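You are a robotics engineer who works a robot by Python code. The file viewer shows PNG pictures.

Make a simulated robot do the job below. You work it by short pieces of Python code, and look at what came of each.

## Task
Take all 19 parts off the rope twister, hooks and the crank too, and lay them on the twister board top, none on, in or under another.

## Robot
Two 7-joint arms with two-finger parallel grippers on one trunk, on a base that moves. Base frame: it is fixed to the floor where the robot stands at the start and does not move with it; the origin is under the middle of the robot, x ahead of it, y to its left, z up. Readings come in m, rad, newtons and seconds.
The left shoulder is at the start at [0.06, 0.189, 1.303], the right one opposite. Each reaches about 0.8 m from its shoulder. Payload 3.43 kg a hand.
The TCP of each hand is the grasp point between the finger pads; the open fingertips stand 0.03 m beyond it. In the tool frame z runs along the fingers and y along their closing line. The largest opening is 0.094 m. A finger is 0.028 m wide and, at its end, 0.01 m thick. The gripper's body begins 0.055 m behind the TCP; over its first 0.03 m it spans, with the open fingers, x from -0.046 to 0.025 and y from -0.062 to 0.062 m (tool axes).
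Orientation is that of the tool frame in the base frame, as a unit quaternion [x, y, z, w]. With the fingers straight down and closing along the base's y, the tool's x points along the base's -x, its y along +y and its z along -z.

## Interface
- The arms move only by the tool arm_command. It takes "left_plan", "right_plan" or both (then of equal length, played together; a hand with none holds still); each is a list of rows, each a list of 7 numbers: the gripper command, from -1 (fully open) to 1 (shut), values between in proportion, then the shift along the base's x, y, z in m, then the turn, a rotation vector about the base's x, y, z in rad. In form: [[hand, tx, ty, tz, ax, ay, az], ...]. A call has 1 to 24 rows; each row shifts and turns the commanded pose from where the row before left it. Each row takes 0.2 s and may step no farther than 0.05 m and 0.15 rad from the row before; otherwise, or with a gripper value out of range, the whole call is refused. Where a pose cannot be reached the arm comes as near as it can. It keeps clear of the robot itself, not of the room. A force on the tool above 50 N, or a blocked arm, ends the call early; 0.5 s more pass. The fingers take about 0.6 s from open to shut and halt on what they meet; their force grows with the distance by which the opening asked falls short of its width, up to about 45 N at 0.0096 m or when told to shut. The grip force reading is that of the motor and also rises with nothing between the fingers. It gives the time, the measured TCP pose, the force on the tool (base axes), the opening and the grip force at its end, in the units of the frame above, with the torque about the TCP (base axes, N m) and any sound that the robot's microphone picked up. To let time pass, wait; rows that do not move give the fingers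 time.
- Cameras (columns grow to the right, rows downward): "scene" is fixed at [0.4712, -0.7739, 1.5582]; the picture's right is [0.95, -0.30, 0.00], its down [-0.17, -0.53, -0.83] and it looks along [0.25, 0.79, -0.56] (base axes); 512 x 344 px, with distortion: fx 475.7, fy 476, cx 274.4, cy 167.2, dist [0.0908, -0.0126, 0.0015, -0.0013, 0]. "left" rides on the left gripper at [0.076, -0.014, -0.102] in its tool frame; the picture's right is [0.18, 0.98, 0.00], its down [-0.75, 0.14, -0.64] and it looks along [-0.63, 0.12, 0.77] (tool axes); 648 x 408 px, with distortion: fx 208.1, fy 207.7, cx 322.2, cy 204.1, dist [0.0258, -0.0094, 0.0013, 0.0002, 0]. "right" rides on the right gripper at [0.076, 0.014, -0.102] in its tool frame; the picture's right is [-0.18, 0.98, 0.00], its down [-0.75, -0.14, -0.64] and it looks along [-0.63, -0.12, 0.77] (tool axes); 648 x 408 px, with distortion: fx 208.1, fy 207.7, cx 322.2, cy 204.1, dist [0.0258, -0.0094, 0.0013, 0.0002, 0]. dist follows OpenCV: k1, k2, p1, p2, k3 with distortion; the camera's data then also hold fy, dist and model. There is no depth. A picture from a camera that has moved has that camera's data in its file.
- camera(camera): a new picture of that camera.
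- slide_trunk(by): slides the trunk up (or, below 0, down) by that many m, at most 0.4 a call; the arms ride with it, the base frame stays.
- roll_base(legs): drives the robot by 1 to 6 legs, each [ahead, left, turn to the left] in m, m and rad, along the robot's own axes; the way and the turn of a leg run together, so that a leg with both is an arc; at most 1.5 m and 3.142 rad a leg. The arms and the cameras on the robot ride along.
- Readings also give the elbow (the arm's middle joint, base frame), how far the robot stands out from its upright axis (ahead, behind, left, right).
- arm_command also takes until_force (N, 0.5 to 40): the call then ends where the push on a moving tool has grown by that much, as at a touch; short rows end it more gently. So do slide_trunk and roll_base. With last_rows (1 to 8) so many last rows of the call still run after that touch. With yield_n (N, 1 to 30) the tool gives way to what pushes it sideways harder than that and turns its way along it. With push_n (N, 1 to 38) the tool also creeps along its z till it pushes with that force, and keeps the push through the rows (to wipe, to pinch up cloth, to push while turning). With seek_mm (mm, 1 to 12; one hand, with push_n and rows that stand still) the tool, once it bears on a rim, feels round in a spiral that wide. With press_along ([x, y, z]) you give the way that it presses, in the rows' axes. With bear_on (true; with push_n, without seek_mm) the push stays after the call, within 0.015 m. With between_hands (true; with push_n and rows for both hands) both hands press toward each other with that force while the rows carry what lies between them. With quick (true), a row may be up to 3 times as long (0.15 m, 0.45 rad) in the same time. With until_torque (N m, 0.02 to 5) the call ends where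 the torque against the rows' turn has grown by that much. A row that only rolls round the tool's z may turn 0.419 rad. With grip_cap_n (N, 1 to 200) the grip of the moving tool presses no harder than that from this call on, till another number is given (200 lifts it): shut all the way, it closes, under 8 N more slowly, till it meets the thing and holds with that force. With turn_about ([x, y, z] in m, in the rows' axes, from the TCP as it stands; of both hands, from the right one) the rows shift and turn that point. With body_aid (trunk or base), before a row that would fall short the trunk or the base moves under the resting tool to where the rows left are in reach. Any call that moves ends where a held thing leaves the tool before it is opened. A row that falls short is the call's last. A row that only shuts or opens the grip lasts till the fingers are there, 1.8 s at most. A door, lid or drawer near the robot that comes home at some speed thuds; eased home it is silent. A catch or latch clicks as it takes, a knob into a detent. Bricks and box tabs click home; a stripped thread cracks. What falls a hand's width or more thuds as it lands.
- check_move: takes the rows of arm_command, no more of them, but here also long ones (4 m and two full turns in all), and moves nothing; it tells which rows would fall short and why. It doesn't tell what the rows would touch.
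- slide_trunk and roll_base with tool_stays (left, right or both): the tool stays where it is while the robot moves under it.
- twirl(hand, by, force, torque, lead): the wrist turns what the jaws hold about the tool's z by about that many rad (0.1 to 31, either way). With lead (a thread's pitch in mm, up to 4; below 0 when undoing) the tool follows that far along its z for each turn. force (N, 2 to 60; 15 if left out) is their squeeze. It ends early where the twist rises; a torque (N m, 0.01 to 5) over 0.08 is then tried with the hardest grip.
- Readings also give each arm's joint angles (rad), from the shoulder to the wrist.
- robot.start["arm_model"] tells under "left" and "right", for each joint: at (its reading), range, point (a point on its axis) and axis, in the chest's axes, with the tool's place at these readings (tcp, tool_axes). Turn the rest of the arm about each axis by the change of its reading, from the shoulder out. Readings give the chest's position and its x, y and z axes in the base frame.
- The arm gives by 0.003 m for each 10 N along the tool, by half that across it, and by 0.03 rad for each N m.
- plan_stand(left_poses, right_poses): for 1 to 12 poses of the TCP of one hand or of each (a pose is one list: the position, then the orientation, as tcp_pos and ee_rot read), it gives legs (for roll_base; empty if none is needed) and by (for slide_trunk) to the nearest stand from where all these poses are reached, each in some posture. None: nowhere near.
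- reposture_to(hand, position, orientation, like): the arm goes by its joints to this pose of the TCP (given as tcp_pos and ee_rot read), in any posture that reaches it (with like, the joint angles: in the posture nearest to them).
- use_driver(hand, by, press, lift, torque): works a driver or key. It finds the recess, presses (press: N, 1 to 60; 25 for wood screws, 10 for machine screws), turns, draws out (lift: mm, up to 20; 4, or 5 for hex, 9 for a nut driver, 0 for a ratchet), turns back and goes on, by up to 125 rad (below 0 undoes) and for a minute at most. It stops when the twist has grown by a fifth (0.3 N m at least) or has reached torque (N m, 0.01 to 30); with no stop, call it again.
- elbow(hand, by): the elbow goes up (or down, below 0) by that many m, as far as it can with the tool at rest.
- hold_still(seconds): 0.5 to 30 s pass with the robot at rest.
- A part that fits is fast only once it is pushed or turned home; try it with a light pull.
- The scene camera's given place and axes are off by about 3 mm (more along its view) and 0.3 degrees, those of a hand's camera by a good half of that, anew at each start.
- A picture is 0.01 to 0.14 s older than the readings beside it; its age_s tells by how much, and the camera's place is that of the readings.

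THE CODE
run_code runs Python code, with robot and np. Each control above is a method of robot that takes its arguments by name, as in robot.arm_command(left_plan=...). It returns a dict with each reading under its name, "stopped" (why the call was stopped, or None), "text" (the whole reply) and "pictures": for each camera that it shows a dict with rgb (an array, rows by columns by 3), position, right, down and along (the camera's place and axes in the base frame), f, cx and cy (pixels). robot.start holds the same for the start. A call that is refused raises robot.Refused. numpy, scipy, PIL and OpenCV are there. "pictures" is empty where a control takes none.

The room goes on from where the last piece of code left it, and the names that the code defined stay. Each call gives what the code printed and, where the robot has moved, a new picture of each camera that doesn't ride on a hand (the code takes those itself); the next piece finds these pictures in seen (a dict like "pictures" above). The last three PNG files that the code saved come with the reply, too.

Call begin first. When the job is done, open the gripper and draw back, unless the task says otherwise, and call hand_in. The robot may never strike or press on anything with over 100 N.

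Request:
begin()

```text
The code runs in /workdir/runs/start0.
time: 0.0
left_tcp_pos: [0.3561, 0.2136, 1.1055]
left_ee_rot: [0.0, 1.0, 0.0, -0.001]
left_ft_force: [0.1, 0.3, 0.3]
left_wrist_torque: [0.06, 0.04, -0.02]
left_grip_width: 0.0938
left_grasp_force: 0.0
left_joint angles: [0.084, 0.248, 0.468, 2.077, 0.0, 0.349, -0.084]
left_elbow: [0.2288, 0.2021, 1.5556]
right_tcp_pos: [0.3355, -0.1014, 1.1399]
right_ee_rot: [0.0, 1.0, 0.001, -0.001]
right_ft_force: [0.2, 0.2, 0.1]
right_wrist_torque: [0.01, -0.05, 0.01]
right_grip_width: 0.0939
right_grasp_force: 0.0
right_joint angles: [-0.305, 0.195, 0.344, 2.169, 0.0, 0.431, 0.305]
right_elbow: [0.1959, -0.1485, 1.5791]
trunk travel left (down, up): [-0.875, 0.115]
robot x, y, heading: [0.0062, -0.0004, 0.007]
stands out: [0.401, 0.23, 0.276, 0.271]
chest position: [0.0018, -0.0003, 1.3034]
chest axes: [[1.0, 0.0, -0.0012], [0.0, 1.0, -0.0003], [0.0012, 0.0003, 1.0]]
at 0 s; pictures: scene
```

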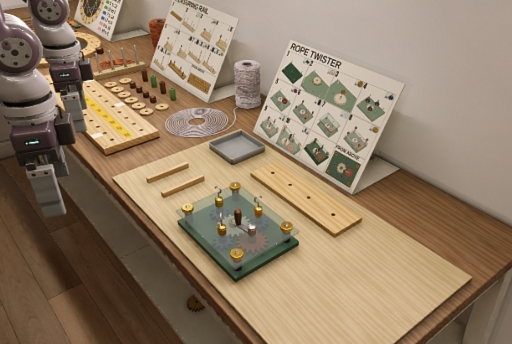

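```python
from PIL import Image
import json
print({k:(v if k not in('pictures',) else list(v)) for k,v in robot.start.items() if k!='text'})
def save(rgb,name,s=1,crop=None):
    im=Image.fromarray(np.asarray(rgb).astype(np.uint8))
    if crop: im=im.crop(crop)
    if s!=1: im=im.resize((int(im.width*s),int(im.height*s)),Image.BICUBIC)
    im.save(name)
r=robot.camera(camera='scene'); p=r['pictures']['scene']; print({k:v for k,v in p.items() if k!='rgb'})
save(p['rgb'],'s.png',3)
for c in ['left','right']:
    r=robot.camera(camera=c); p=r['pictures'][c]; print({k:v for k,v in p.items() if k!='rgb'})
    save(p['rgb'],c+'.png',2)
```

```text
{'stopped': None, 'time': 0.0, 'left_tcp_pos': [0.3561, 0.2136, 1.1055], 'left_ee_rot': [0.0, 1.0, 0.0, -0.001], 'left_ft_force': [0.1, 0.3, 0.3], 'left_wrist_torque': [0.06, 0.04, -0.02], 'left_grip_width': 0.0938, 'left_grasp_force': 0.0, 'left_joint angles': [0.084, 0.248, 0.468, 2.077, 0.0, 0.349, -0.084], 'left_elbow': [0.2288, 0.2021, 1.5556], 'right_tcp_pos': [0.3355, -0.1014, 1.1399], 'right_ee_rot': [0.0, 1.0, 0.001, -0.001], 'right_ft_force': [0.2, 0.2, 0.1], 'right_wrist_torque': [0.01, -0.05, 0.01], 'right_grip_width': 0.0939, 'right_grasp_force': 0.0, 'right_joint angles': [-0.305, 0.195, 0.344, 2.169, 0.0, 0.431, 0.305], 'right_elbow': [0.1959, -0.1485, 1.5791], 'trunk travel left (down, up)': [-0.875, 0.115], 'robot x, y, heading': [0.0062, -0.0004, 0.007], 'stands out': [0.401, 0.23, 0.276, 0.271], 'chest position': [0.0018, -0.0003, 1.3034], 'chest axes': [[1.0, 0.0, -0.0012], [0.0, 1.0, -0.0003], [0.0012, 0.0003, 1.0]], 'pictures': ['scene', 'right', 'left'], 'arm_model': {'left': {'at': [0.08378, 0.24784, 0.46827, 2.07642, -0.00017, 0.34907, -0.0836], 'range': [[-2.25147, 2.25147], [-0.31416, 2.70526], [-0.45379,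 1.65806], [0.03491, 2.56563], [-2.86234, 2.86234], [-2.00713, 0.95993], [-3.00197, 3.00197]], 'point': [[0.0586, 0.1884, -0.0995], [0.0585, 0.1884, 0.0005], [0.0971, 0.1916, 0.1545], [0.2269, 0.2025, 0.2516], [0.2889, 0.2077, 0.1823], [0.3518, 0.213, 0.0095], [0.3519, 0.2131, -0.0605]], 'axis': [[-0.0012, -0.0003, 1.0], [-0.0837, 0.9965, 0.0002], [-0.0837, 0.9965, 0.0002], [-0.0837, 0.9965, 0.0002], [-0.342, -0.0289, 0.9393], [-0.0836, 0.9965, 0.0003], [-0.0012, -0.0004, 1.0]], 'slides': [False, False, False, False, False, False, False], 'tcp': [0.3521, 0.2131, -0.1955], 'tool_axes': [[-1.0, 0.0, -0.0012], [0.0, 1.0, 0.0004], [0.0012, 0.0004, -1.0]]}, 'right': {'at': [-0.30473, 0.19583, 0.344, 2.17032, -0.00017, 0.43145, 0.30473], 'range': [[-2.25147, 2.25147], [-0.31416, 2.70526], [-0.45379, 1.65806], [0.03491, 2.56563], [-2.86234, 2.86234], [-2.00713, 0.95993], [-3.00197, 3.00197]], 'point': [[0.0586, -0.1892, -0.0996], [0.0585, -0.1893, 0.0004], [0.0877, -0.18, 0.1562], [0.1938, -0.1467, 0.2747], [0.2585, -0.1263, 0.2106], [0.3321, -0.1032, 0.0437], [0.3322, -0.1032, -0.0263]], 'axis': [[0.0012, 0.0003, -1.0], [-0.3, 0.9539, 0.0], [-0.3, 0.9539, 0.0], [-0.3, 0.9539, 0.0], [0.4001, 0.1258, -0.9078], [-0.3001, 0.9539, -0.0001], [0.0013, 0.0003, -1.0]], 'slides': [False, False, False, False, False, False, False], 'tcp': [0.3323, -0.1031, -0.1613], 'tool_axes': [[-1.0, -0.0001, -0.0013], [-0.0001, 1.0, 0.0003], [0.0013, 0.0003, -1.0]]}}}
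{'position': array([ 0.4712, -0.7739,  1.5582]), 'right': array([ 0.9546, -0.298 ,  0.    ]), 'down': array([-0.1662, -0.5324, -0.8301]), 'along': array([ 0.2473,  0.7924, -0.5577]), 'f': 475.7, 'cx': 274.4, 'cy': 167.2, 'fy': 476.0, 'dist': array([ 0.0908, -0.0126,  0.0015, -0.0013,  0.    ]), 'model': 'radial', 'age_s': 0.095}
{'position': array([0.2782, 0.199 , 1.2077]), 'right': array([-1.836e-01,  9.830e-01, -5.000e-04]), 'down': array([0.7543, 0.1411, 0.6411]), 'along': array([ 0.6303,  0.1174, -0.7674]), 'f': 208.1, 'cx': 322.2, 'cy': 204.1, 'fy': 207.7, 'dist': array([ 0.0258, -0.0094,  0.0013,  0.0002,  0.    ]), 'model': 'radial', 'age_s': 0.049}
{'position': array([ 0.2598, -0.0891,  1.2426]), 'right': array([1.833e-01, 9.830e-01, 2.000e-04]), 'down': array([ 0.7546, -0.1407,  0.6408]), 'along': array([ 0.63  , -0.1174, -0.7676]), 'f': 208.1, 'cx': 322.2, 'cy': 204.1, 'fy': 207.7, 'dist': array([ 0.0258, -0.0094,  0.0013,  0.0002,  0.    ]), 'model': 'radial', 'age_s': 0.027}
at 0 s; pictures: s.png, left.png, right.png
```

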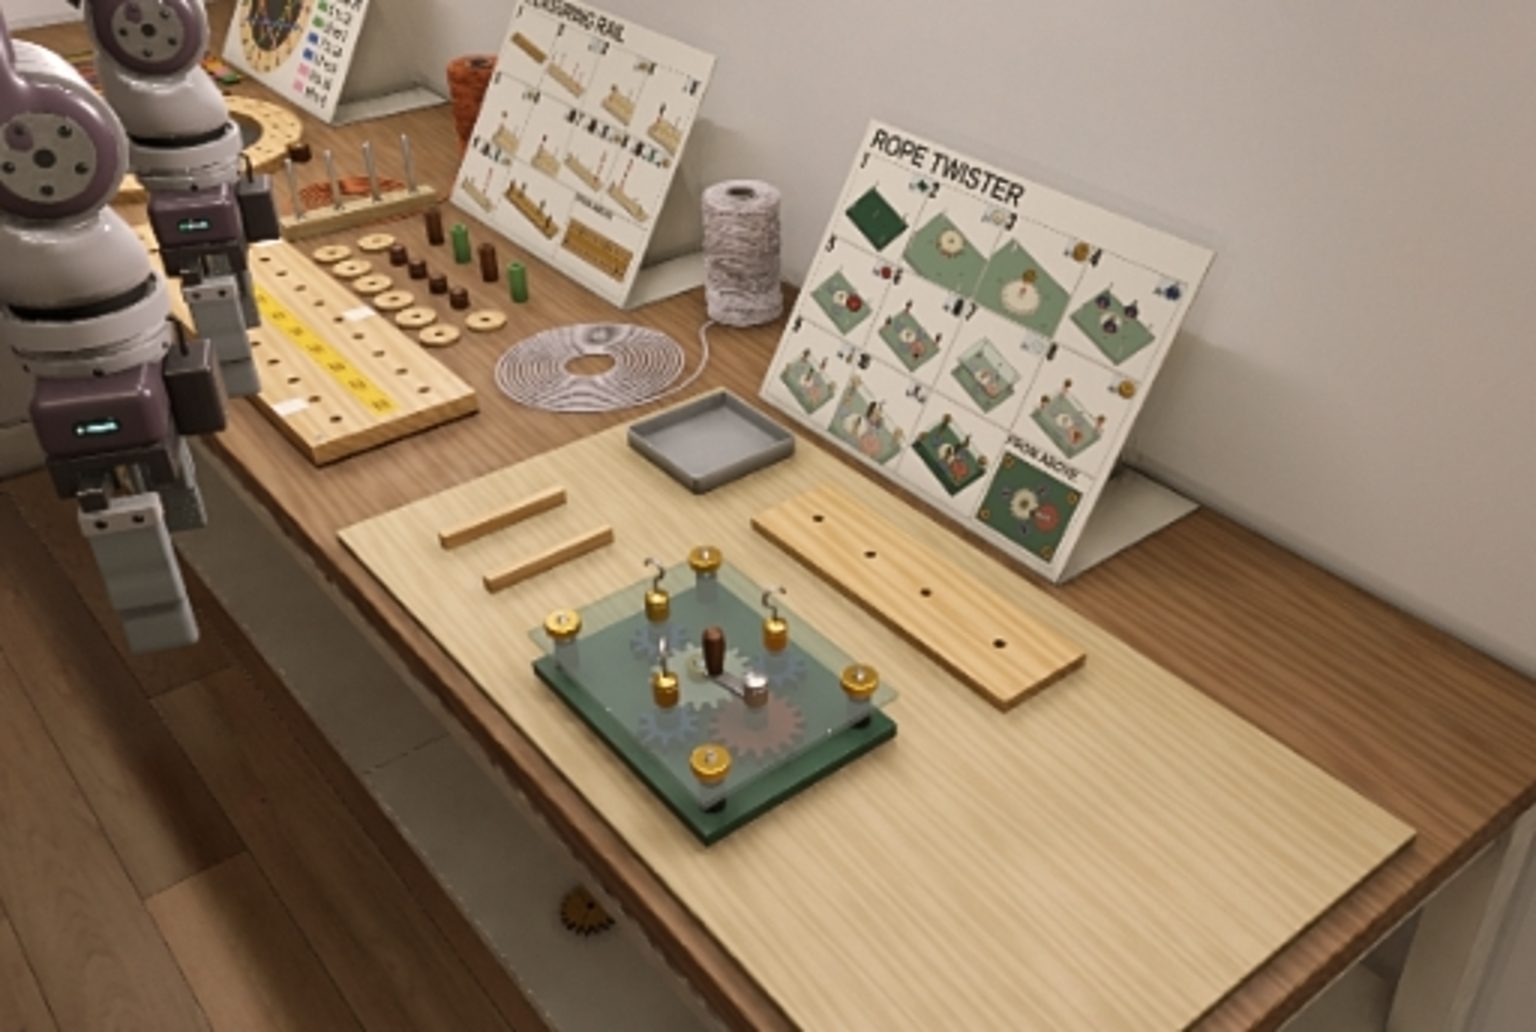

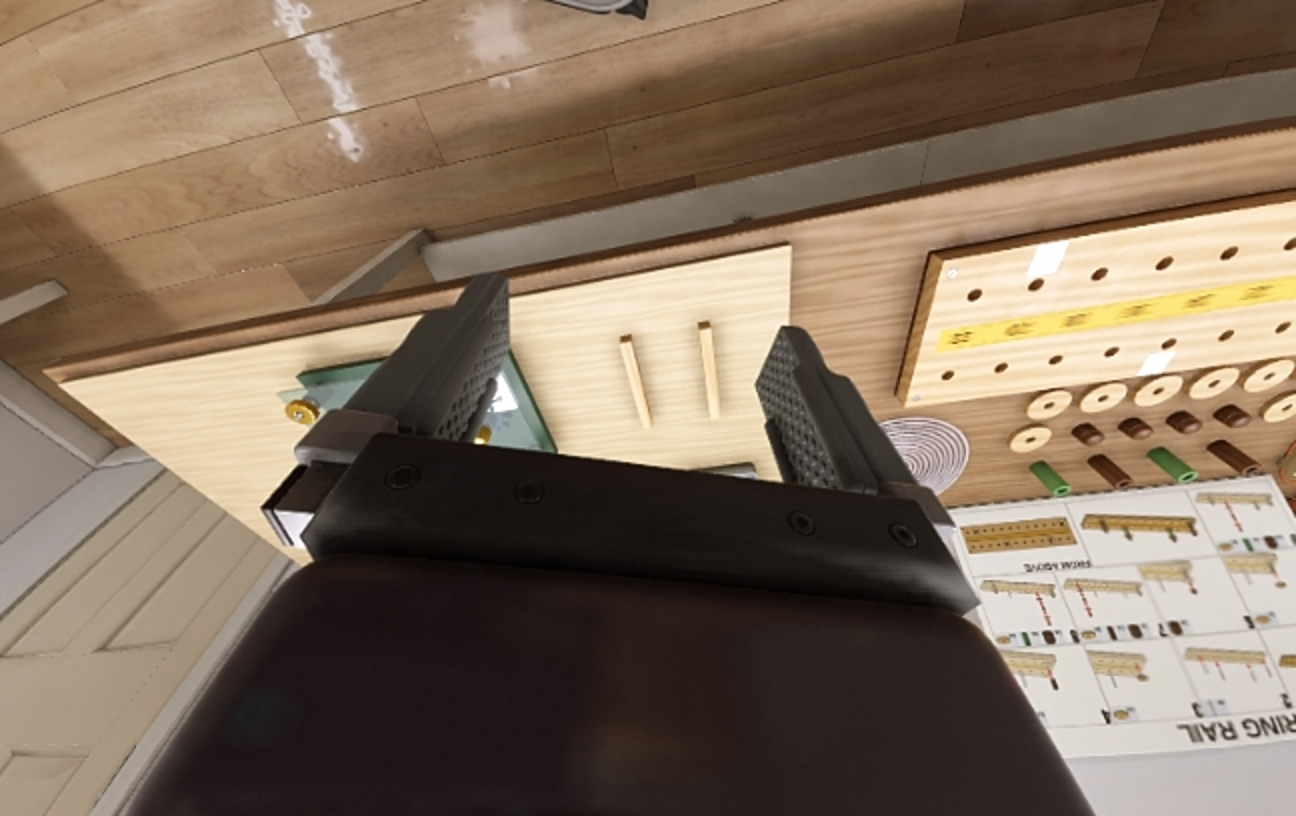

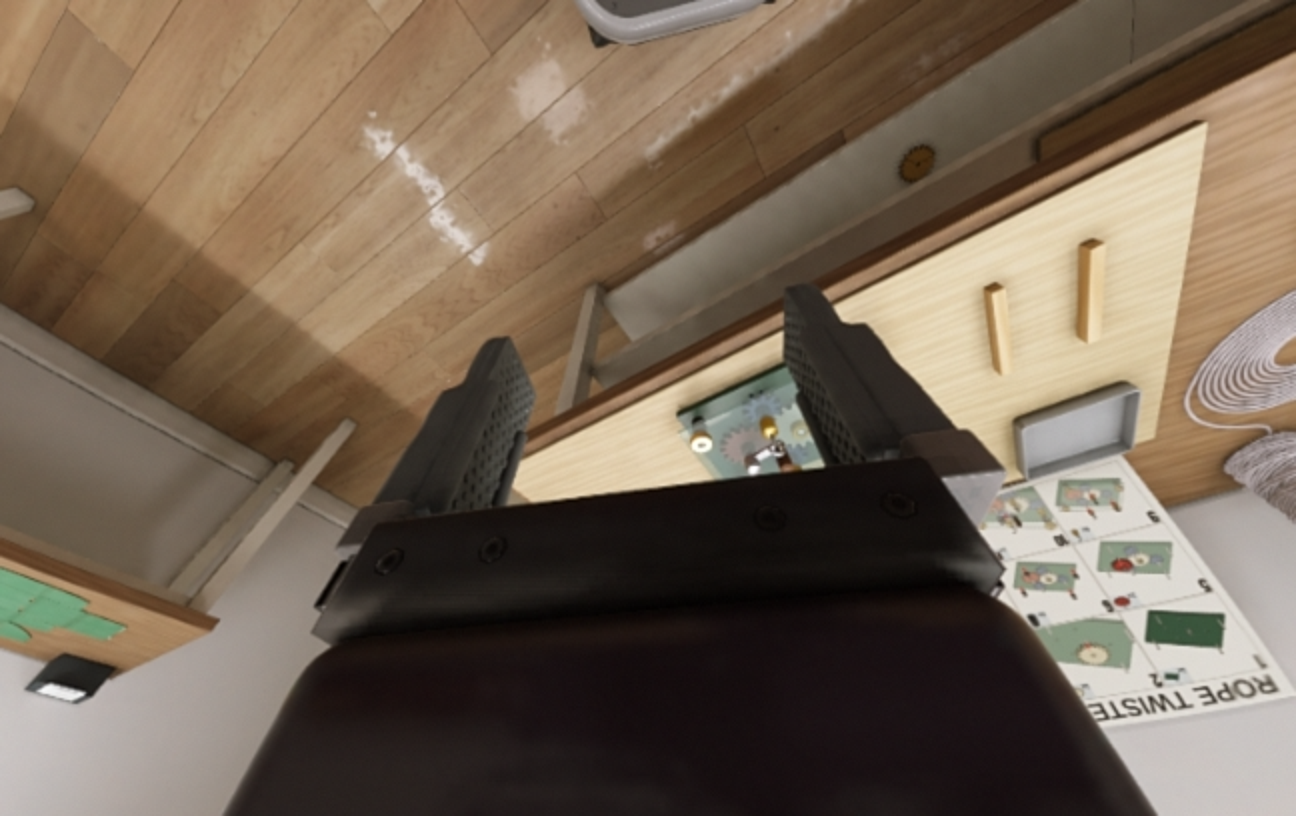

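```python
import cv2
from scipy.spatial.transform import Rotation as Rot
np.set_printoptions(precision=4,suppress=True,linewidth=150)
def Kd(p): return np.array([[p['f'],0,p['cx']],[0,p.get('fy',p['f']),p['cy']],[0,0,1.]]),np.array(p['dist'],float)
def Rc(p): return np.array([p['right'],p['down'],p['along']],float)
def ray(p,uv):
    K,d=Kd(p); x=cv2.undistortPointsIter(np.array(uv,float).reshape(-1,1,2),K,d,None,None,(3,50,1e-9)).reshape(2)
    v=Rc(p).T@np.array([x[0],x[1],1]); return np.array(p['position'],float),v/np.linalg.norm(v)
def onz(p,uv,z):
    o,v=ray(p,uv); return o+v*(z-o[2])/v[2]
def proj(p,X):
    K,d=Kd(p); X=np.atleast_2d(np.array(X,float)); Xc=(X-np.array(p['position']))@Rc(p).T
    u,_=cv2.projectPoints(Xc.reshape(-1,1,3),np.zeros(3),np.zeros(3),K,d); u=u.reshape(-1,2); return u if len(u)>1 else u[0]
def tri(obs):
    A=np.zeros((3,3));b=np.zeros(3);rs=[]
    for p,uv in obs:
        o,v=ray(p,uv);M=np.eye(3)-np.outer(v,v);A+=M;b+=M@o;rs.append((o,M))
    X=np.linalg.solve(A,b);return X,[round(float(np.linalg.norm(M@(X-o))),4) for o,M in rs]
def cam(c): return robot.camera(camera=c)['pictures'][c]
S0=cam('scene');L0=cam('left');R0=cam('right')
print(tri([(S0,(338/3,535/3)),(L0,(790/2,245/2)),(R0,(1206/2,122/2))]))
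print(tri([(S0,(1416/3,833/3)),(L0,(58/2,384/2))]))
print(tri([(S0,(710/3,760/3)),(L0,(300/2,411/2)),(R0,(701/2,441/2))]))
save(S0['rgb'],'a.png',6,(160,170,320,290))
save(S0['rgb'],'b.png',7,(245,35,415,200))
```

```text
(array([0.3777, 0.348 , 0.8293]), [0.007, 0.0017, 0.0054])
(array([ 0.7911, -0.3894,  0.9217]), [0.1494, 0.1494])
(array([ 0.608 , -0.0882,  0.8881]), [0.0031, 0.0009, 0.0039])
at 0 s; pictures: a.png, b.png
```

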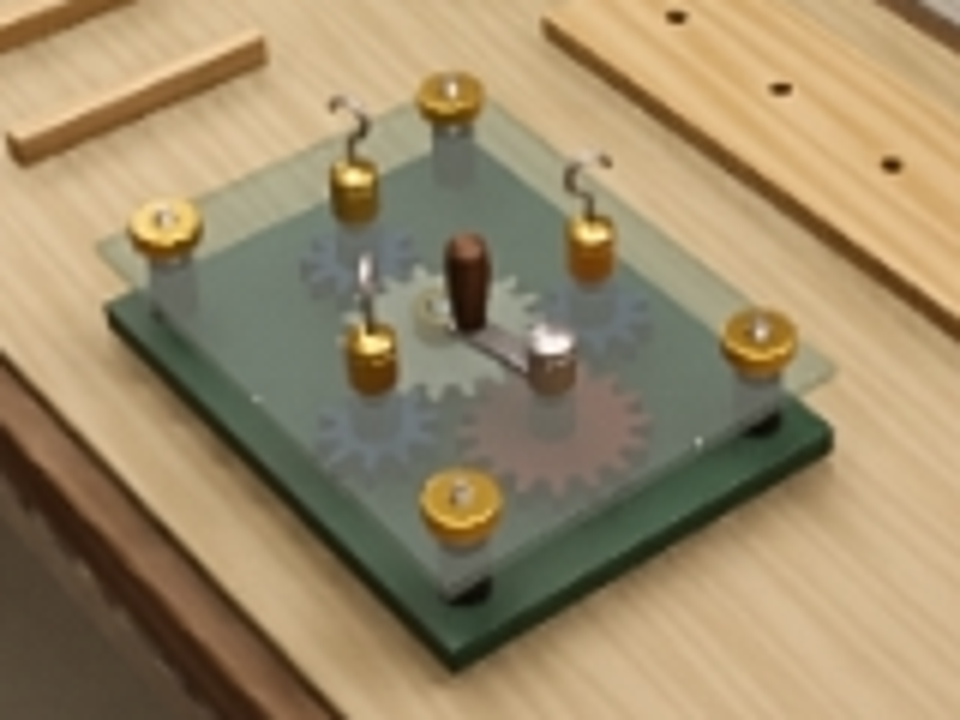

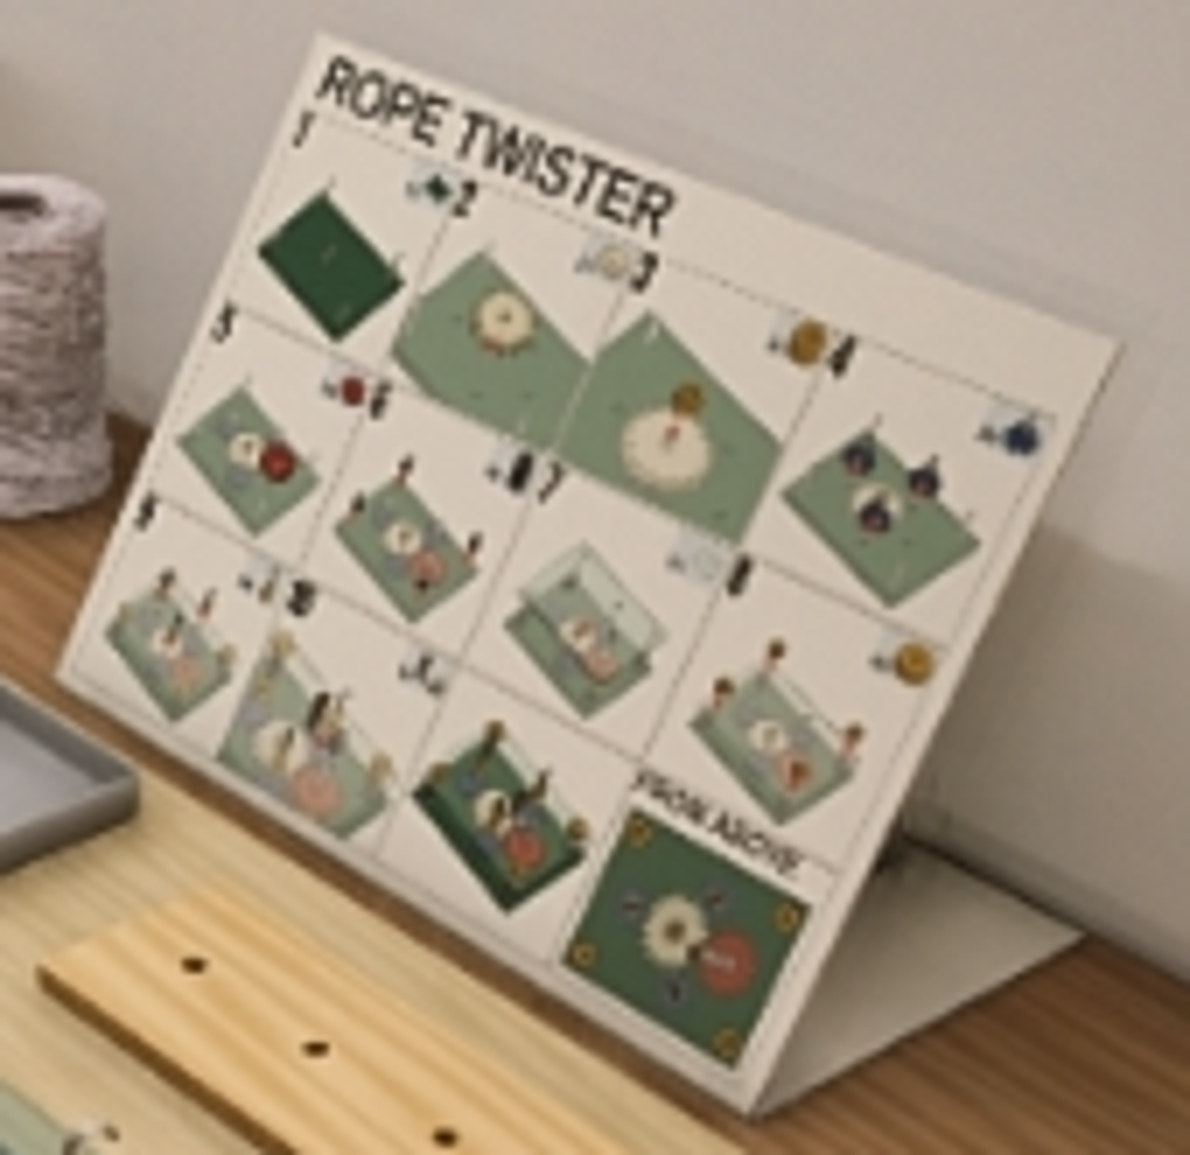

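```python
from PIL import ImageDraw
def ortho(p,z,x0,x1,y0,y1,res=0.001,grid=0.05,name=None):
    # picture up = +x, left = +y
    xs=np.arange(x1,x0,-res);ys=np.arange(y1,y0,-res)
    X,Y=np.meshgrid(xs,ys,indexing='ij');P=np.stack([X,Y,np.full_like(X,z)],-1).reshape(-1,3)
    Xc=(P-np.array(p['position']))@Rc(p).T
    K,d=Kd(p);zz=np.maximum(Xc[:,2],1e-4);x=Xc[:,0]/zz;y=Xc[:,1]/zz;r2=x*x+y*y
    k=1+d[0]*r2+d[1]*r2*r2
    u=K[0,0]*(x*k+2*d[2]*x*y+d[3]*(r2+2*x*x))+K[0,2];v=K[1,1]*(y*k+d[2]*(r2+2*y*y)+2*d[3]*x*y)+K[1,2]
    bad=(Xc[:,2]<=0)|(r2>4.5);u[bad]=-10
    im=cv2.remap(np.asarray(p['rgb']).astype(np.uint8),u.reshape(X.shape).astype(np.float32),v.reshape(X.shape).astype(np.float32),cv2.INTER_CUBIC)
    I=Image.fromarray(im)
    if grid:
        D=ImageDraw.Draw(I,'RGBA')
        for gx in np.arange(np.ceil(x0/grid)*grid,x1,grid):
            r=(x1-gx)/res;D.line([(0,r),(I.width,r)],fill=(0,255,255,70));D.text((2,r),'%.3f'%gx,fill=(255,0,0,255))
        for gy in np.arange(np.ceil(y0/grid)*grid,y1,grid):
            c=(y1-gy)/res;D.line([(c,0),(c,I.height)],fill=(0,255,255,70));D.text((c+1,2),'%.3f'%gy,fill=(255,0,0,255))
    if name: I.save(name)
    return I
ortho(S0,0.83,0.3,1.2,-0.6,0.6,name='a.png')
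for uv in [(338,535),(1416,833),(722,387)]: print(onz(S0,np.array(uv)/3,0.83))
```

```text
[0.3735 0.3376 0.83  ]
[ 1.0555 -0.2377  0.83  ]
[0.7574 0.4956 0.83  ]
at 0 s; pictures: a.png
```

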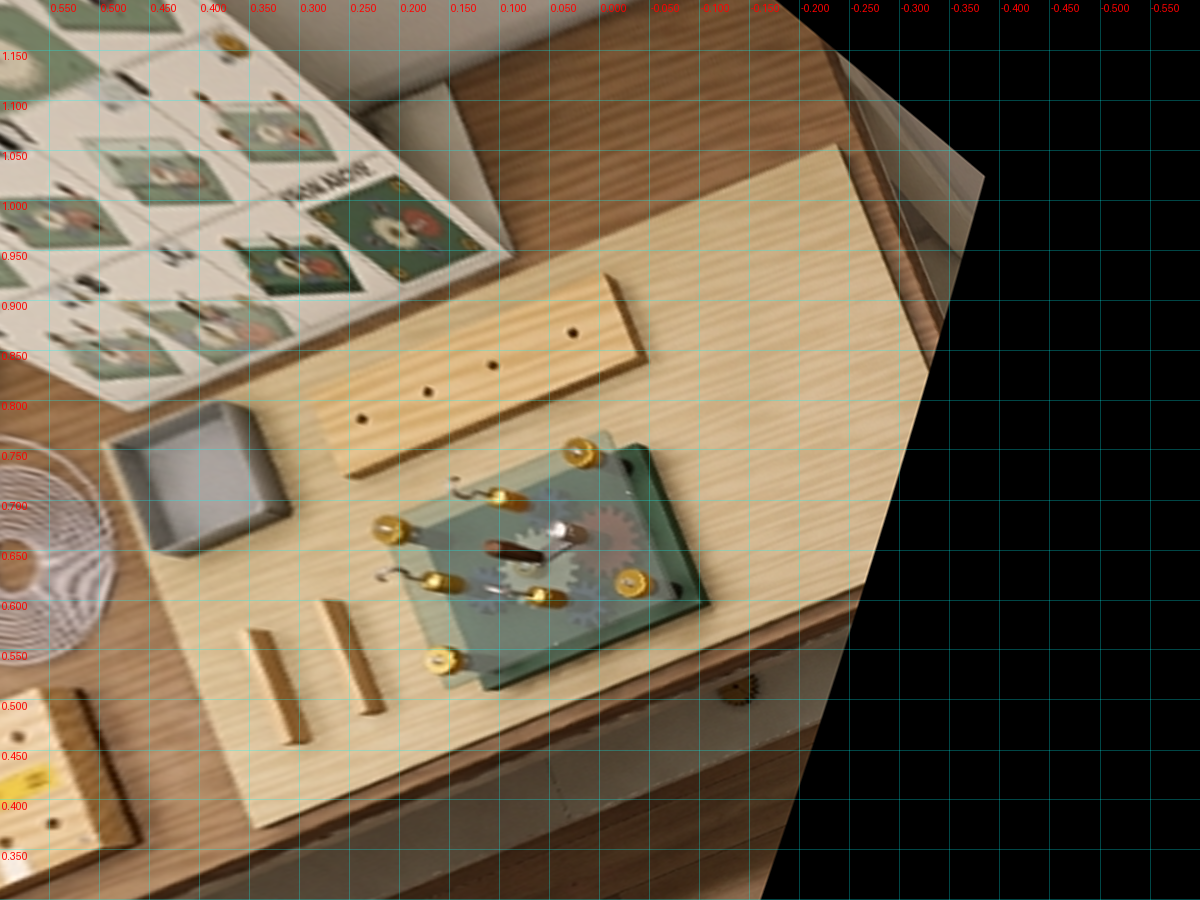

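```python
for z in (0.05,0.1,0.2,0.3):
    print(z,onz(R0,(620/2,42/2),z),onz(R0,(770/2,5/2),z),onz(L0,(610/2,12/2),z))
print(tri([(S0,(587/3,910/3)),(R0,(917/2,163/2))]))
th=np.arctan2(0.4956-0.3376,0.7574-0.3735);print(th, np.arctan2(1.0555-0.7574,0.4956+0.2377))
print(robot.plan_stand(right_poses=[[0.62,-0.088,0.88,0,1,0,0],[0.73,-0.01,0.88,0,1,0,0],[0.9,-0.2,0.86,0,1,0,0]]))
```

```text
0.05 [ 0.2249 -0.1357  0.05  ] [0.2264 0.1783 0.05  ] [0.2227 0.118  0.05  ]
0.1 [ 0.2264 -0.1337  0.1   ] [0.2278 0.1671 0.1   ] [0.2251 0.1215 0.1   ]
0.2 [ 0.2293 -0.1298  0.2   ] [0.2306 0.1447 0.2   ] [0.2299 0.1285 0.2   ]
0.3 [ 0.2323 -0.1259  0.3   ] [0.2334 0.1222 0.3   ] [0.2347 0.1355 0.3   ]
(array([0.5598, 0.505 , 0.1001]), [0.0094, 0.0094])
0.3904367149648765 0.38611309341076194
{'stopped': None, 'text': 'legs: [[0.375, -0.075, 0.0], [0.0, 0.0, 0.262]]\nby: 0.0', 'legs': [[0.375, -0.075, 0.0], [0.0, 0.0, 0.262]], 'by': 0.0, 'pictures': {}}
at 0 s; pictures: scene
```

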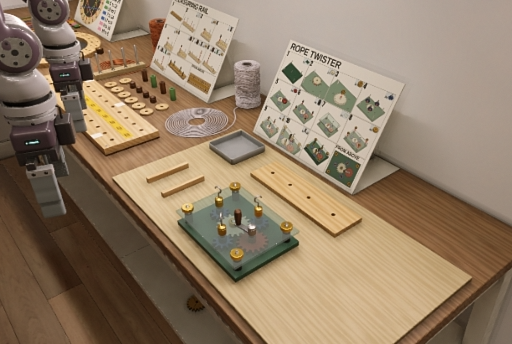

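```python
TH=0.388
N=np.array([np.cos(TH),np.sin(TH),0]);M=np.array([-np.sin(TH),np.cos(TH),0]);Z=np.array([0,0,1.])
RT=np.array([N,M,Z]).T
def W(a,b=None,z=None):
    v=np.array(a,float) if b is None else np.array([a,b,z],float)
    return v@RT.T
def T(x): return np.array(x,float)@RT
r=robot.roll_base(legs=[[0,0,0.381],[0.15,-0.28,0]])
print(r['text'])
last=r
```

```text
time: 3.7
left_tcp_pos: [0.4967, 0.1224, 1.1062]
left_ee_rot: [-0.185, 0.983, 0.0, -0.001]
left_ft_force: [0.8, 0.1, -0.5]
left_wrist_torque: [0.0, 0.0, -0.02]
left_grip_width: 0.0938
left_grasp_force: 0.0
left_joint angles: [0.082, 0.25, 0.468, 2.075, 0.0, 0.353, -0.084]
left_elbow: [0.3818, 0.064, 1.555]
right_tcp_pos: [0.5908, -0.1802, 1.1394]
right_ee_rot: [-0.185, 0.983, -0.001, -0.002]
right_ft_force: [0.3, -0.4, -0.2]
right_wrist_torque: [0.01, -0.02, -0.04]
right_grip_width: 0.0939
right_grasp_force: 0.0
right_joint angles: [-0.304, 0.197, 0.344, 2.169, 0.0, 0.435, 0.304]
right_elbow: [0.4784, -0.2686, 1.5789]
trunk travel left (down, up): [-0.875, 0.115]
robot x, y, heading: [0.2443, -0.2041, 0.376]
stands out: [0.402, 0.251, 0.275, 0.271]
chest position: [0.2445, -0.2046, 1.302]
chest axes: [[0.9318, 0.3629, -0.0018], [-0.3629, 0.9318, 0.0004], [0.0018, 0.0003, 1.0]]
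at 4 s; pictures: scene
```

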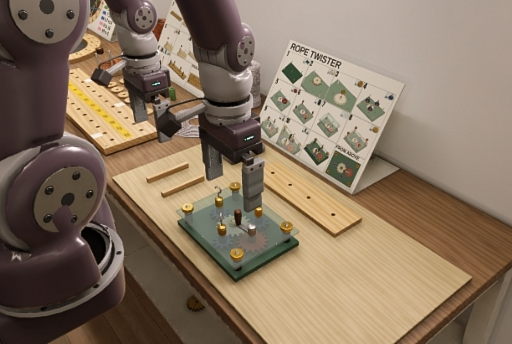

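```python
G={'left':-1.0,'right':-1.0}
def upd(r):
    global last
    if 'right_tcp_pos' in r and 'left_tcp_pos' in r: last=r
    else:
        last=dict(last); last.update({k:v for k,v in r.items() if k!='pictures'})
    return r
def pos(h): return np.array(last[h+'_tcp_pos'],float)
def rot(h): return Rot.from_quat(last[h+'_ee_rot'])
RD=Rot.from_quat([0,1,0,0])
def Rd(yaw=0,pitch=0,roll=0):
    # table frame: yaw about z, pitch>0 tips fingers away from camera side (forward), roll about the forward axis
    return Rot.from_rotvec([0,0,TH+yaw])*Rot.from_rotvec([roll,0,0])*Rot.from_rotvec([0,-pitch,0])*RD
def gw(w): return float(np.clip(1-2*w/0.094,-1,1))
def st(h,r=None):
    r=r or last
    e=(Rot.from_rotvec([0,0,-TH])*Rot.from_quat(r[h+'_ee_rot'])*RD.inv()).as_euler('ZXY')
    print(h,'T',T(r[h+'_tcp_pos']),'yaw,roll,-pitch',e.round(3),'F',T(r[h+'_ft_force']).round(1),'tq',T(r[h+'_wrist_torque']).round(2),'w',r[h+'_grip_width'],'gf',r[h+'_grasp_force'],'stop',r.get('stopped'),('sound:'+str(r['sound'])) if r.get('sound') else '')
def mkrows(h,p=None,R=None,g=None,step=0.04,astep=0.12,n=None):
    dp=np.zeros(3) if p is None else W(p)-pos(h)
    dr=np.zeros(3) if R is None else (R*rot(h).inv()).as_rotvec()
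    k=n or max(1,int(np.ceil(max(np.linalg.norm(dp)/step,np.linalg.norm(dr)/astep))))
    if g is None: g=G[h]
    return [[g,*(dp/k),*(dr/k)] for _ in range(k)]
def extra(r):
    keys=('time','left_','right_','trunk travel','robot x','stands out','chest ')
    ls=[l for l in r['text'].split('\n') if l.strip() and not l.startswith(keys)]
    if ls: print('  >>',' | '.join(ls))
def run(h,rows,**kw):
    rows=[[float(x) for x in row] for row in rows]
    for i in range(0,len(rows),24):
        r=upd(robot.arm_command(**{h+'_plan':rows[i:i+24]},**kw)); G[h]=rows[i:i+24][-1][0]; extra(r)
        if r['stopped']: break
    return r
def go(h,p=None,R=None,g=None,step=0.04,astep=0.12,v=True,**kw):
    r=run(h,mkrows(h,p,R,g,step,astep),**kw)
    if v: st(h)
    return r
def rel(h,d,g=None,step=0.04,v=True,**kw): return go(h,T(pos(h))+np.array(d,float),None,g,step,v=v,**kw)
def grip(h,g,n=2,v=True,**kw):
    r=run(h,[[g,0,0,0,0,0,0]]*n,**kw)
    if v: st(h)
    return r
def snap(c,name=None,s=2,crop=None):
    p=cam(c)
    if name: save(p['rgb'],name,s,crop)
    return p
def triT(obs):
    X,e=tri(obs);return T(X),e
def onzT(p,uv,z): return T(onz(p,uv,z))
def projT(p,X): return proj(p,W(X))
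def orthoT(p,z,a0,a1,b0,b1,res=0.0003,grid=0.02,name=None):
    q=dict(p)
    for k in('position','right','down','along'): q[k]=T(p[k])
    return ortho(q,z,a0,a1,b0,b1,res,grid,name)
st('left');st('right')
go('left',[0.50,0.08,1.12],Rd())
go('right',[0.60,-0.24,1.04],Rd(0,0))
P1=snap('right','a.png')
```

```text
left T [ 0.5061 -0.0746  1.1062] yaw,roll,-pitch [-0.016  0.     0.002] F [ 0.8 -0.2 -0.5] tq [ 0.    0.   -0.02] w 0.0938 gf 0.0 stop None 
right T [ 0.4787 -0.3903  1.1394] yaw,roll,-pitch [-0.016 -0.001  0.004] F [ 0.1 -0.5 -0.2] tq [ 0.   -0.02 -0.04] w 0.0939 gf 0.0 stop None 
  >> left joints allow a turn about the tool's z of: [2.443, -3.491]
left T [0.4964 0.0787 1.1195] yaw,roll,-pitch [0.001 0.001 0.004] F [-0.6  1.   0.2] tq [-0.02  0.05  0.  ] w 0.0938 gf 0.0 stop None 
  >> right joints allow a turn about the tool's z of: [2.443, -3.491]
right T [ 0.5999 -0.2424  1.0414] yaw,roll,-pitch [0.001 0.001 0.004] F [-0.2 -0.3  0.1] tq [-0.   -0.01  0.01] w 0.0939 gf 0.0 stop None
at 8 s; pictures: scene, a.png
```

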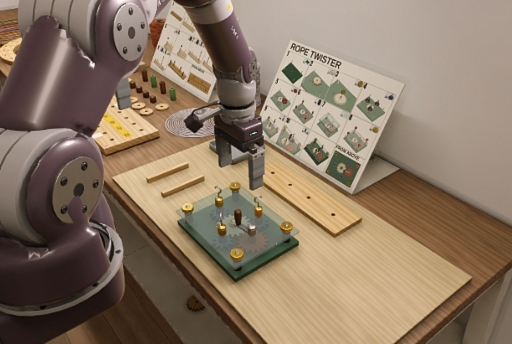

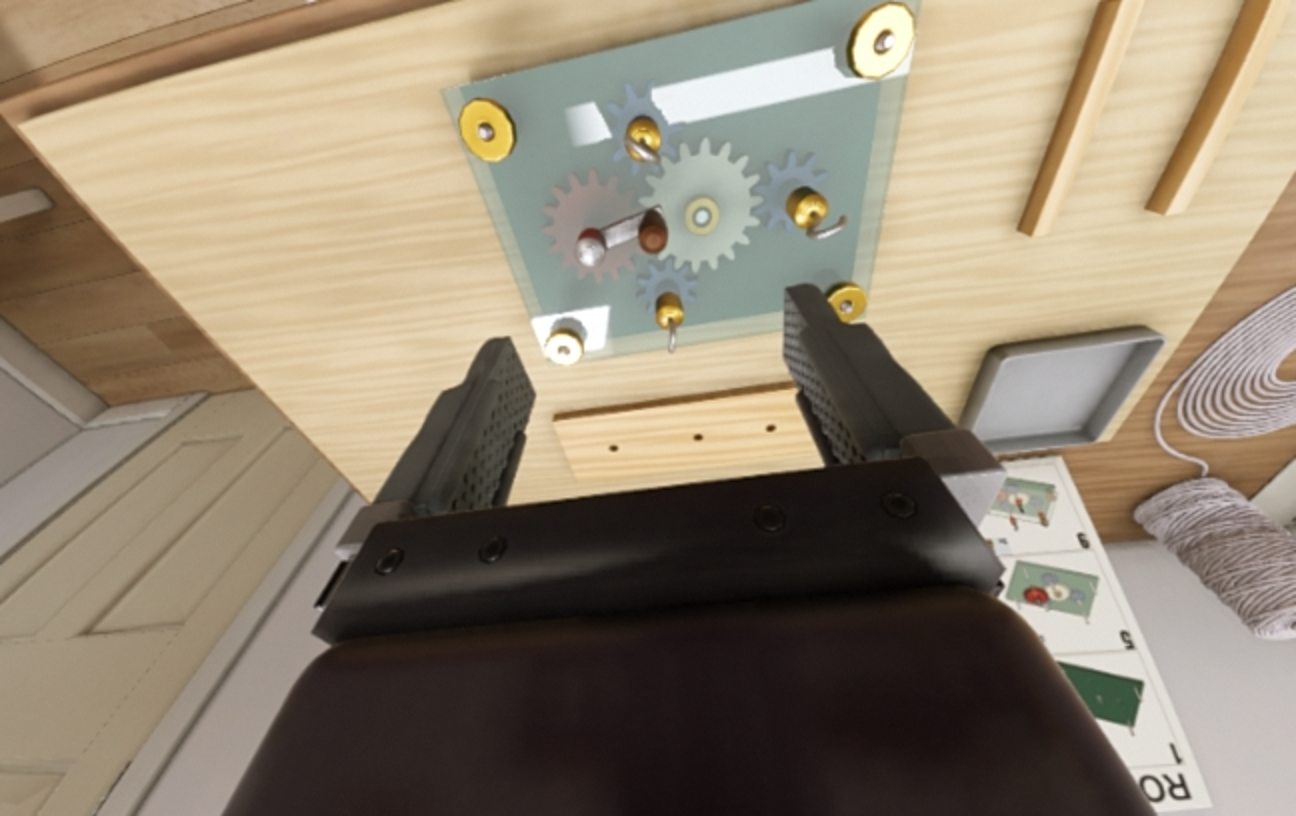

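```python
go('right',[0.56,-0.40,1.06],Rd(0,0))
print(robot.check_move(left_plan=mkrows('left',[0.78,-0.07,1.10],Rd(0,0.65),n=4))['text'])
```

```text
>> right joints allow a turn about the tool's z of: [2.793, -3.142]
right T [ 0.5584 -0.3987  1.0604] yaw,roll,-pitch [ 0.001  0.001 -0.004] F [-0.1 -1.  -0.1] tq [ 0.03 -0.01 -0.03] w 0.0939 gf 0.0 stop None 
every row is in reach
at 10 s; pictures: scene
```

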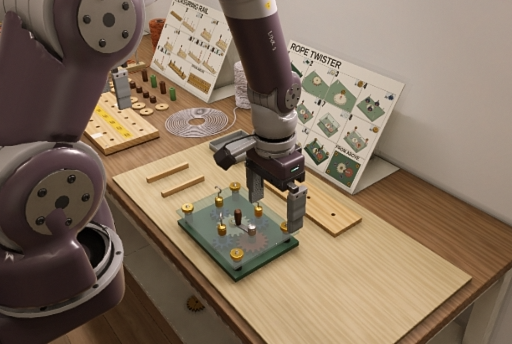

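```python
go('left',[0.86,-0.07,1.10],Rd(0,0.7))
C1=snap('left')
im=Image.fromarray(C1['rgb']).rotate(180).resize((648*2,408*2),Image.BICUBIC);im.save('a.png')
```

```text
>> left joints allow a turn about the tool's z of: [2.793, -3.316]
left T [ 0.862  -0.0686  1.0991] yaw,roll,-pitch [-0.     0.    -0.697] F [ 0.2 -0.2  0.5] tq [ 0.03  0.01 -0.02] w 0.0938 gf 0.0 stop None
at 12 s; pictures: scene, a.png
```

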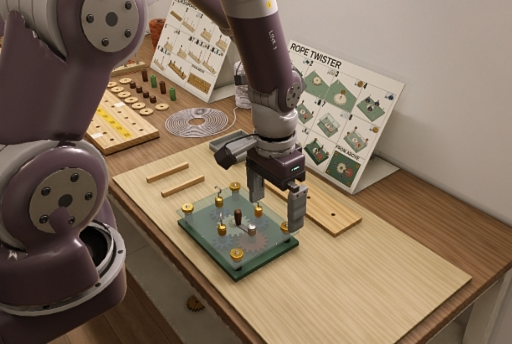

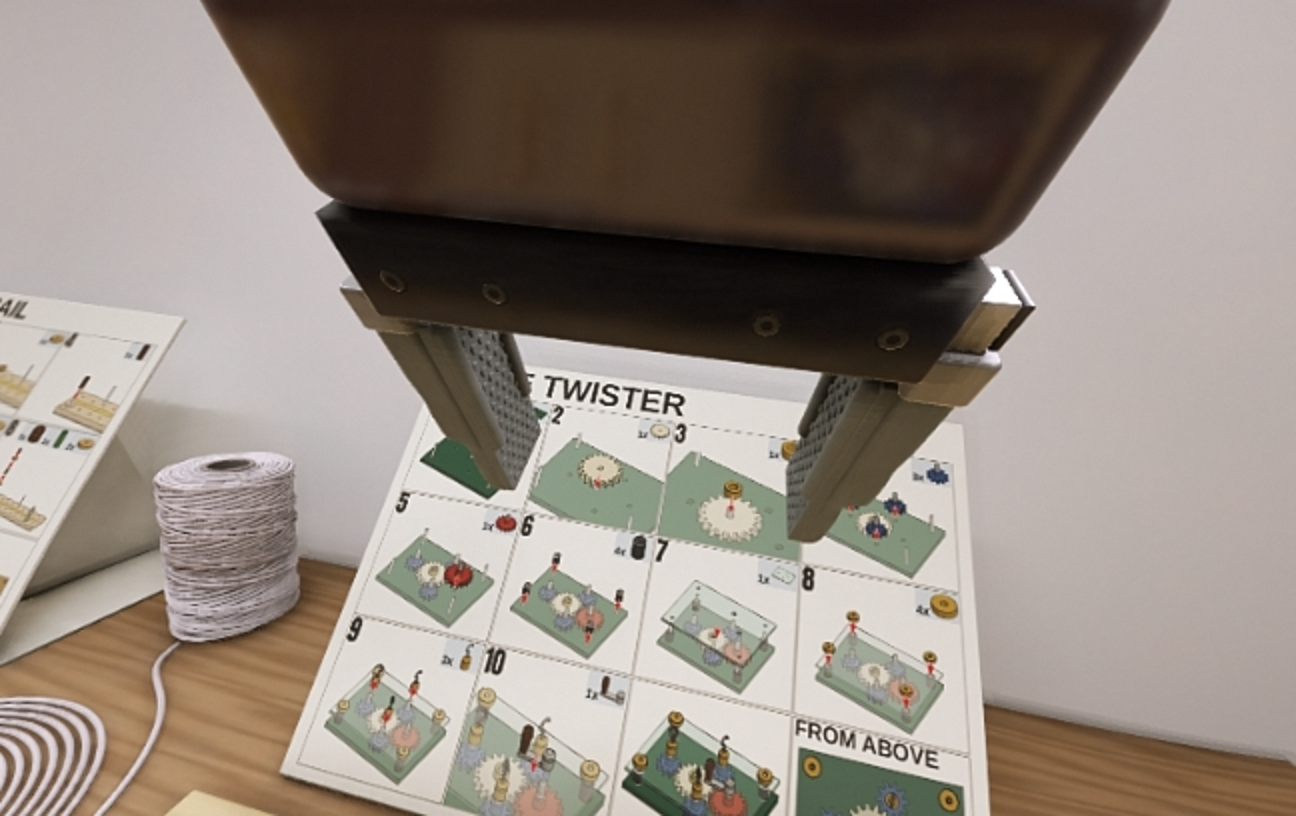

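```python
def rr(u,v,s=2): return (647.5-u/s,407.5-v/s)
print(triT([(S0,(1215/3,252/3)),(C1,rr(963,425))]))
print(triT([(S0,(760/3,398/3)),(C1,rr(281,774))]))
```

```text
(array([ 1.0623, -0.2735,  1.0839]), [0.0005, 0.0005])
(array([0.9294, 0.154 , 0.8109]), [0.0046, 0.0046])
at 12 s; pictures: none, as the robot has not moved
```

```python
cu=np.array([0.507,0,0.862]);cn=np.array([-0.862,0,0.507]);c0=np.array([0.912,0,0.828])
def cardview(p,name,b0=0.16,b1=-0.28,s0=0,s1=0.3,res=0.0003):
    ss=np.arange(s1,s0,-res);bb=np.arange(b0,b1,-res);S,B=np.meshgrid(ss,bb,indexing='ij')
    P=c0+S[...,None]*cu+B[...,None]*np.array([0,1,0]);u=proj(p,W(P.reshape(-1,3))).reshape(*S.shape,2).astype(np.float32)
    Image.fromarray(cv2.remap(p['rgb'],u[...,0],u[...,1],cv2.INTER_CUBIC)).save(name)
for i,(s,b) in enumerate([(0.24,-0.17),(0.16,0.03)]):
    p=c0+cu*s+cn*0.065+np.array([0,b,0])
    print(p,robot.check_move(left_plan=mkrows('left',p,Rd(0,0.9),n=3))['text'])
    go('left',p,Rd(0,0.9))
    C=snap('left');cardview(C,'c%d.png'%i,b+0.14,b-0.14,max(0,s-0.14),s+0.07,0.0002)
```

```text
[ 0.9776 -0.17    1.0678] left hand would fall short: row 3 (row 3: the arm is stretched; short by 0.036 m and 0.052 rad; no clear posture reaches the last pose from here; it does with the base 0.1 m ahead and 0.0 to the left; with body_aid the robot looks for a place from which the rows are in reach)
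  >> left hand out of reach, approached as far as the arm can: row 4 (row 4: the arm is stretched; short by 0.035 m and 0.052 rad) | left joints allow a turn about the tool's z of: [3.142, -2.793]
left T [ 0.9516 -0.1503  1.0756] yaw,roll,-pitch [-0.003  0.    -0.86 ] F [ 0.5 -0.  -0.1] tq [-0.02 -0.    0.01] w 0.0938 gf 0.1 stop None 
[0.9371 0.03   0.9989] left hand would fall short: row 3 (row 3: the arm is stretched; short by 0.043 m and 0.0 rad; the last pose is in reach with the trunk moved by -0.05 m; with body_aid the robot looks for a place from which the rows are in reach)
  >> left hand out of reach, approached as far as the arm can: row 4 (row 4: the arm is stretched; short by 0.009 m and 0.0 rad) | left joints allow a turn about the tool's z of: [2.618, -3.491]
left T [ 0.9383 -0.0119  1.0174] yaw,roll,-pitch [ 0.005  0.002 -0.888] F [-1.5 -0.6  0.9] tq [ 0.02  0.   -0.02] w 0.0938 gf 0.1 stop None
at 15 s; pictures: scene, c0.png, c1.png
```

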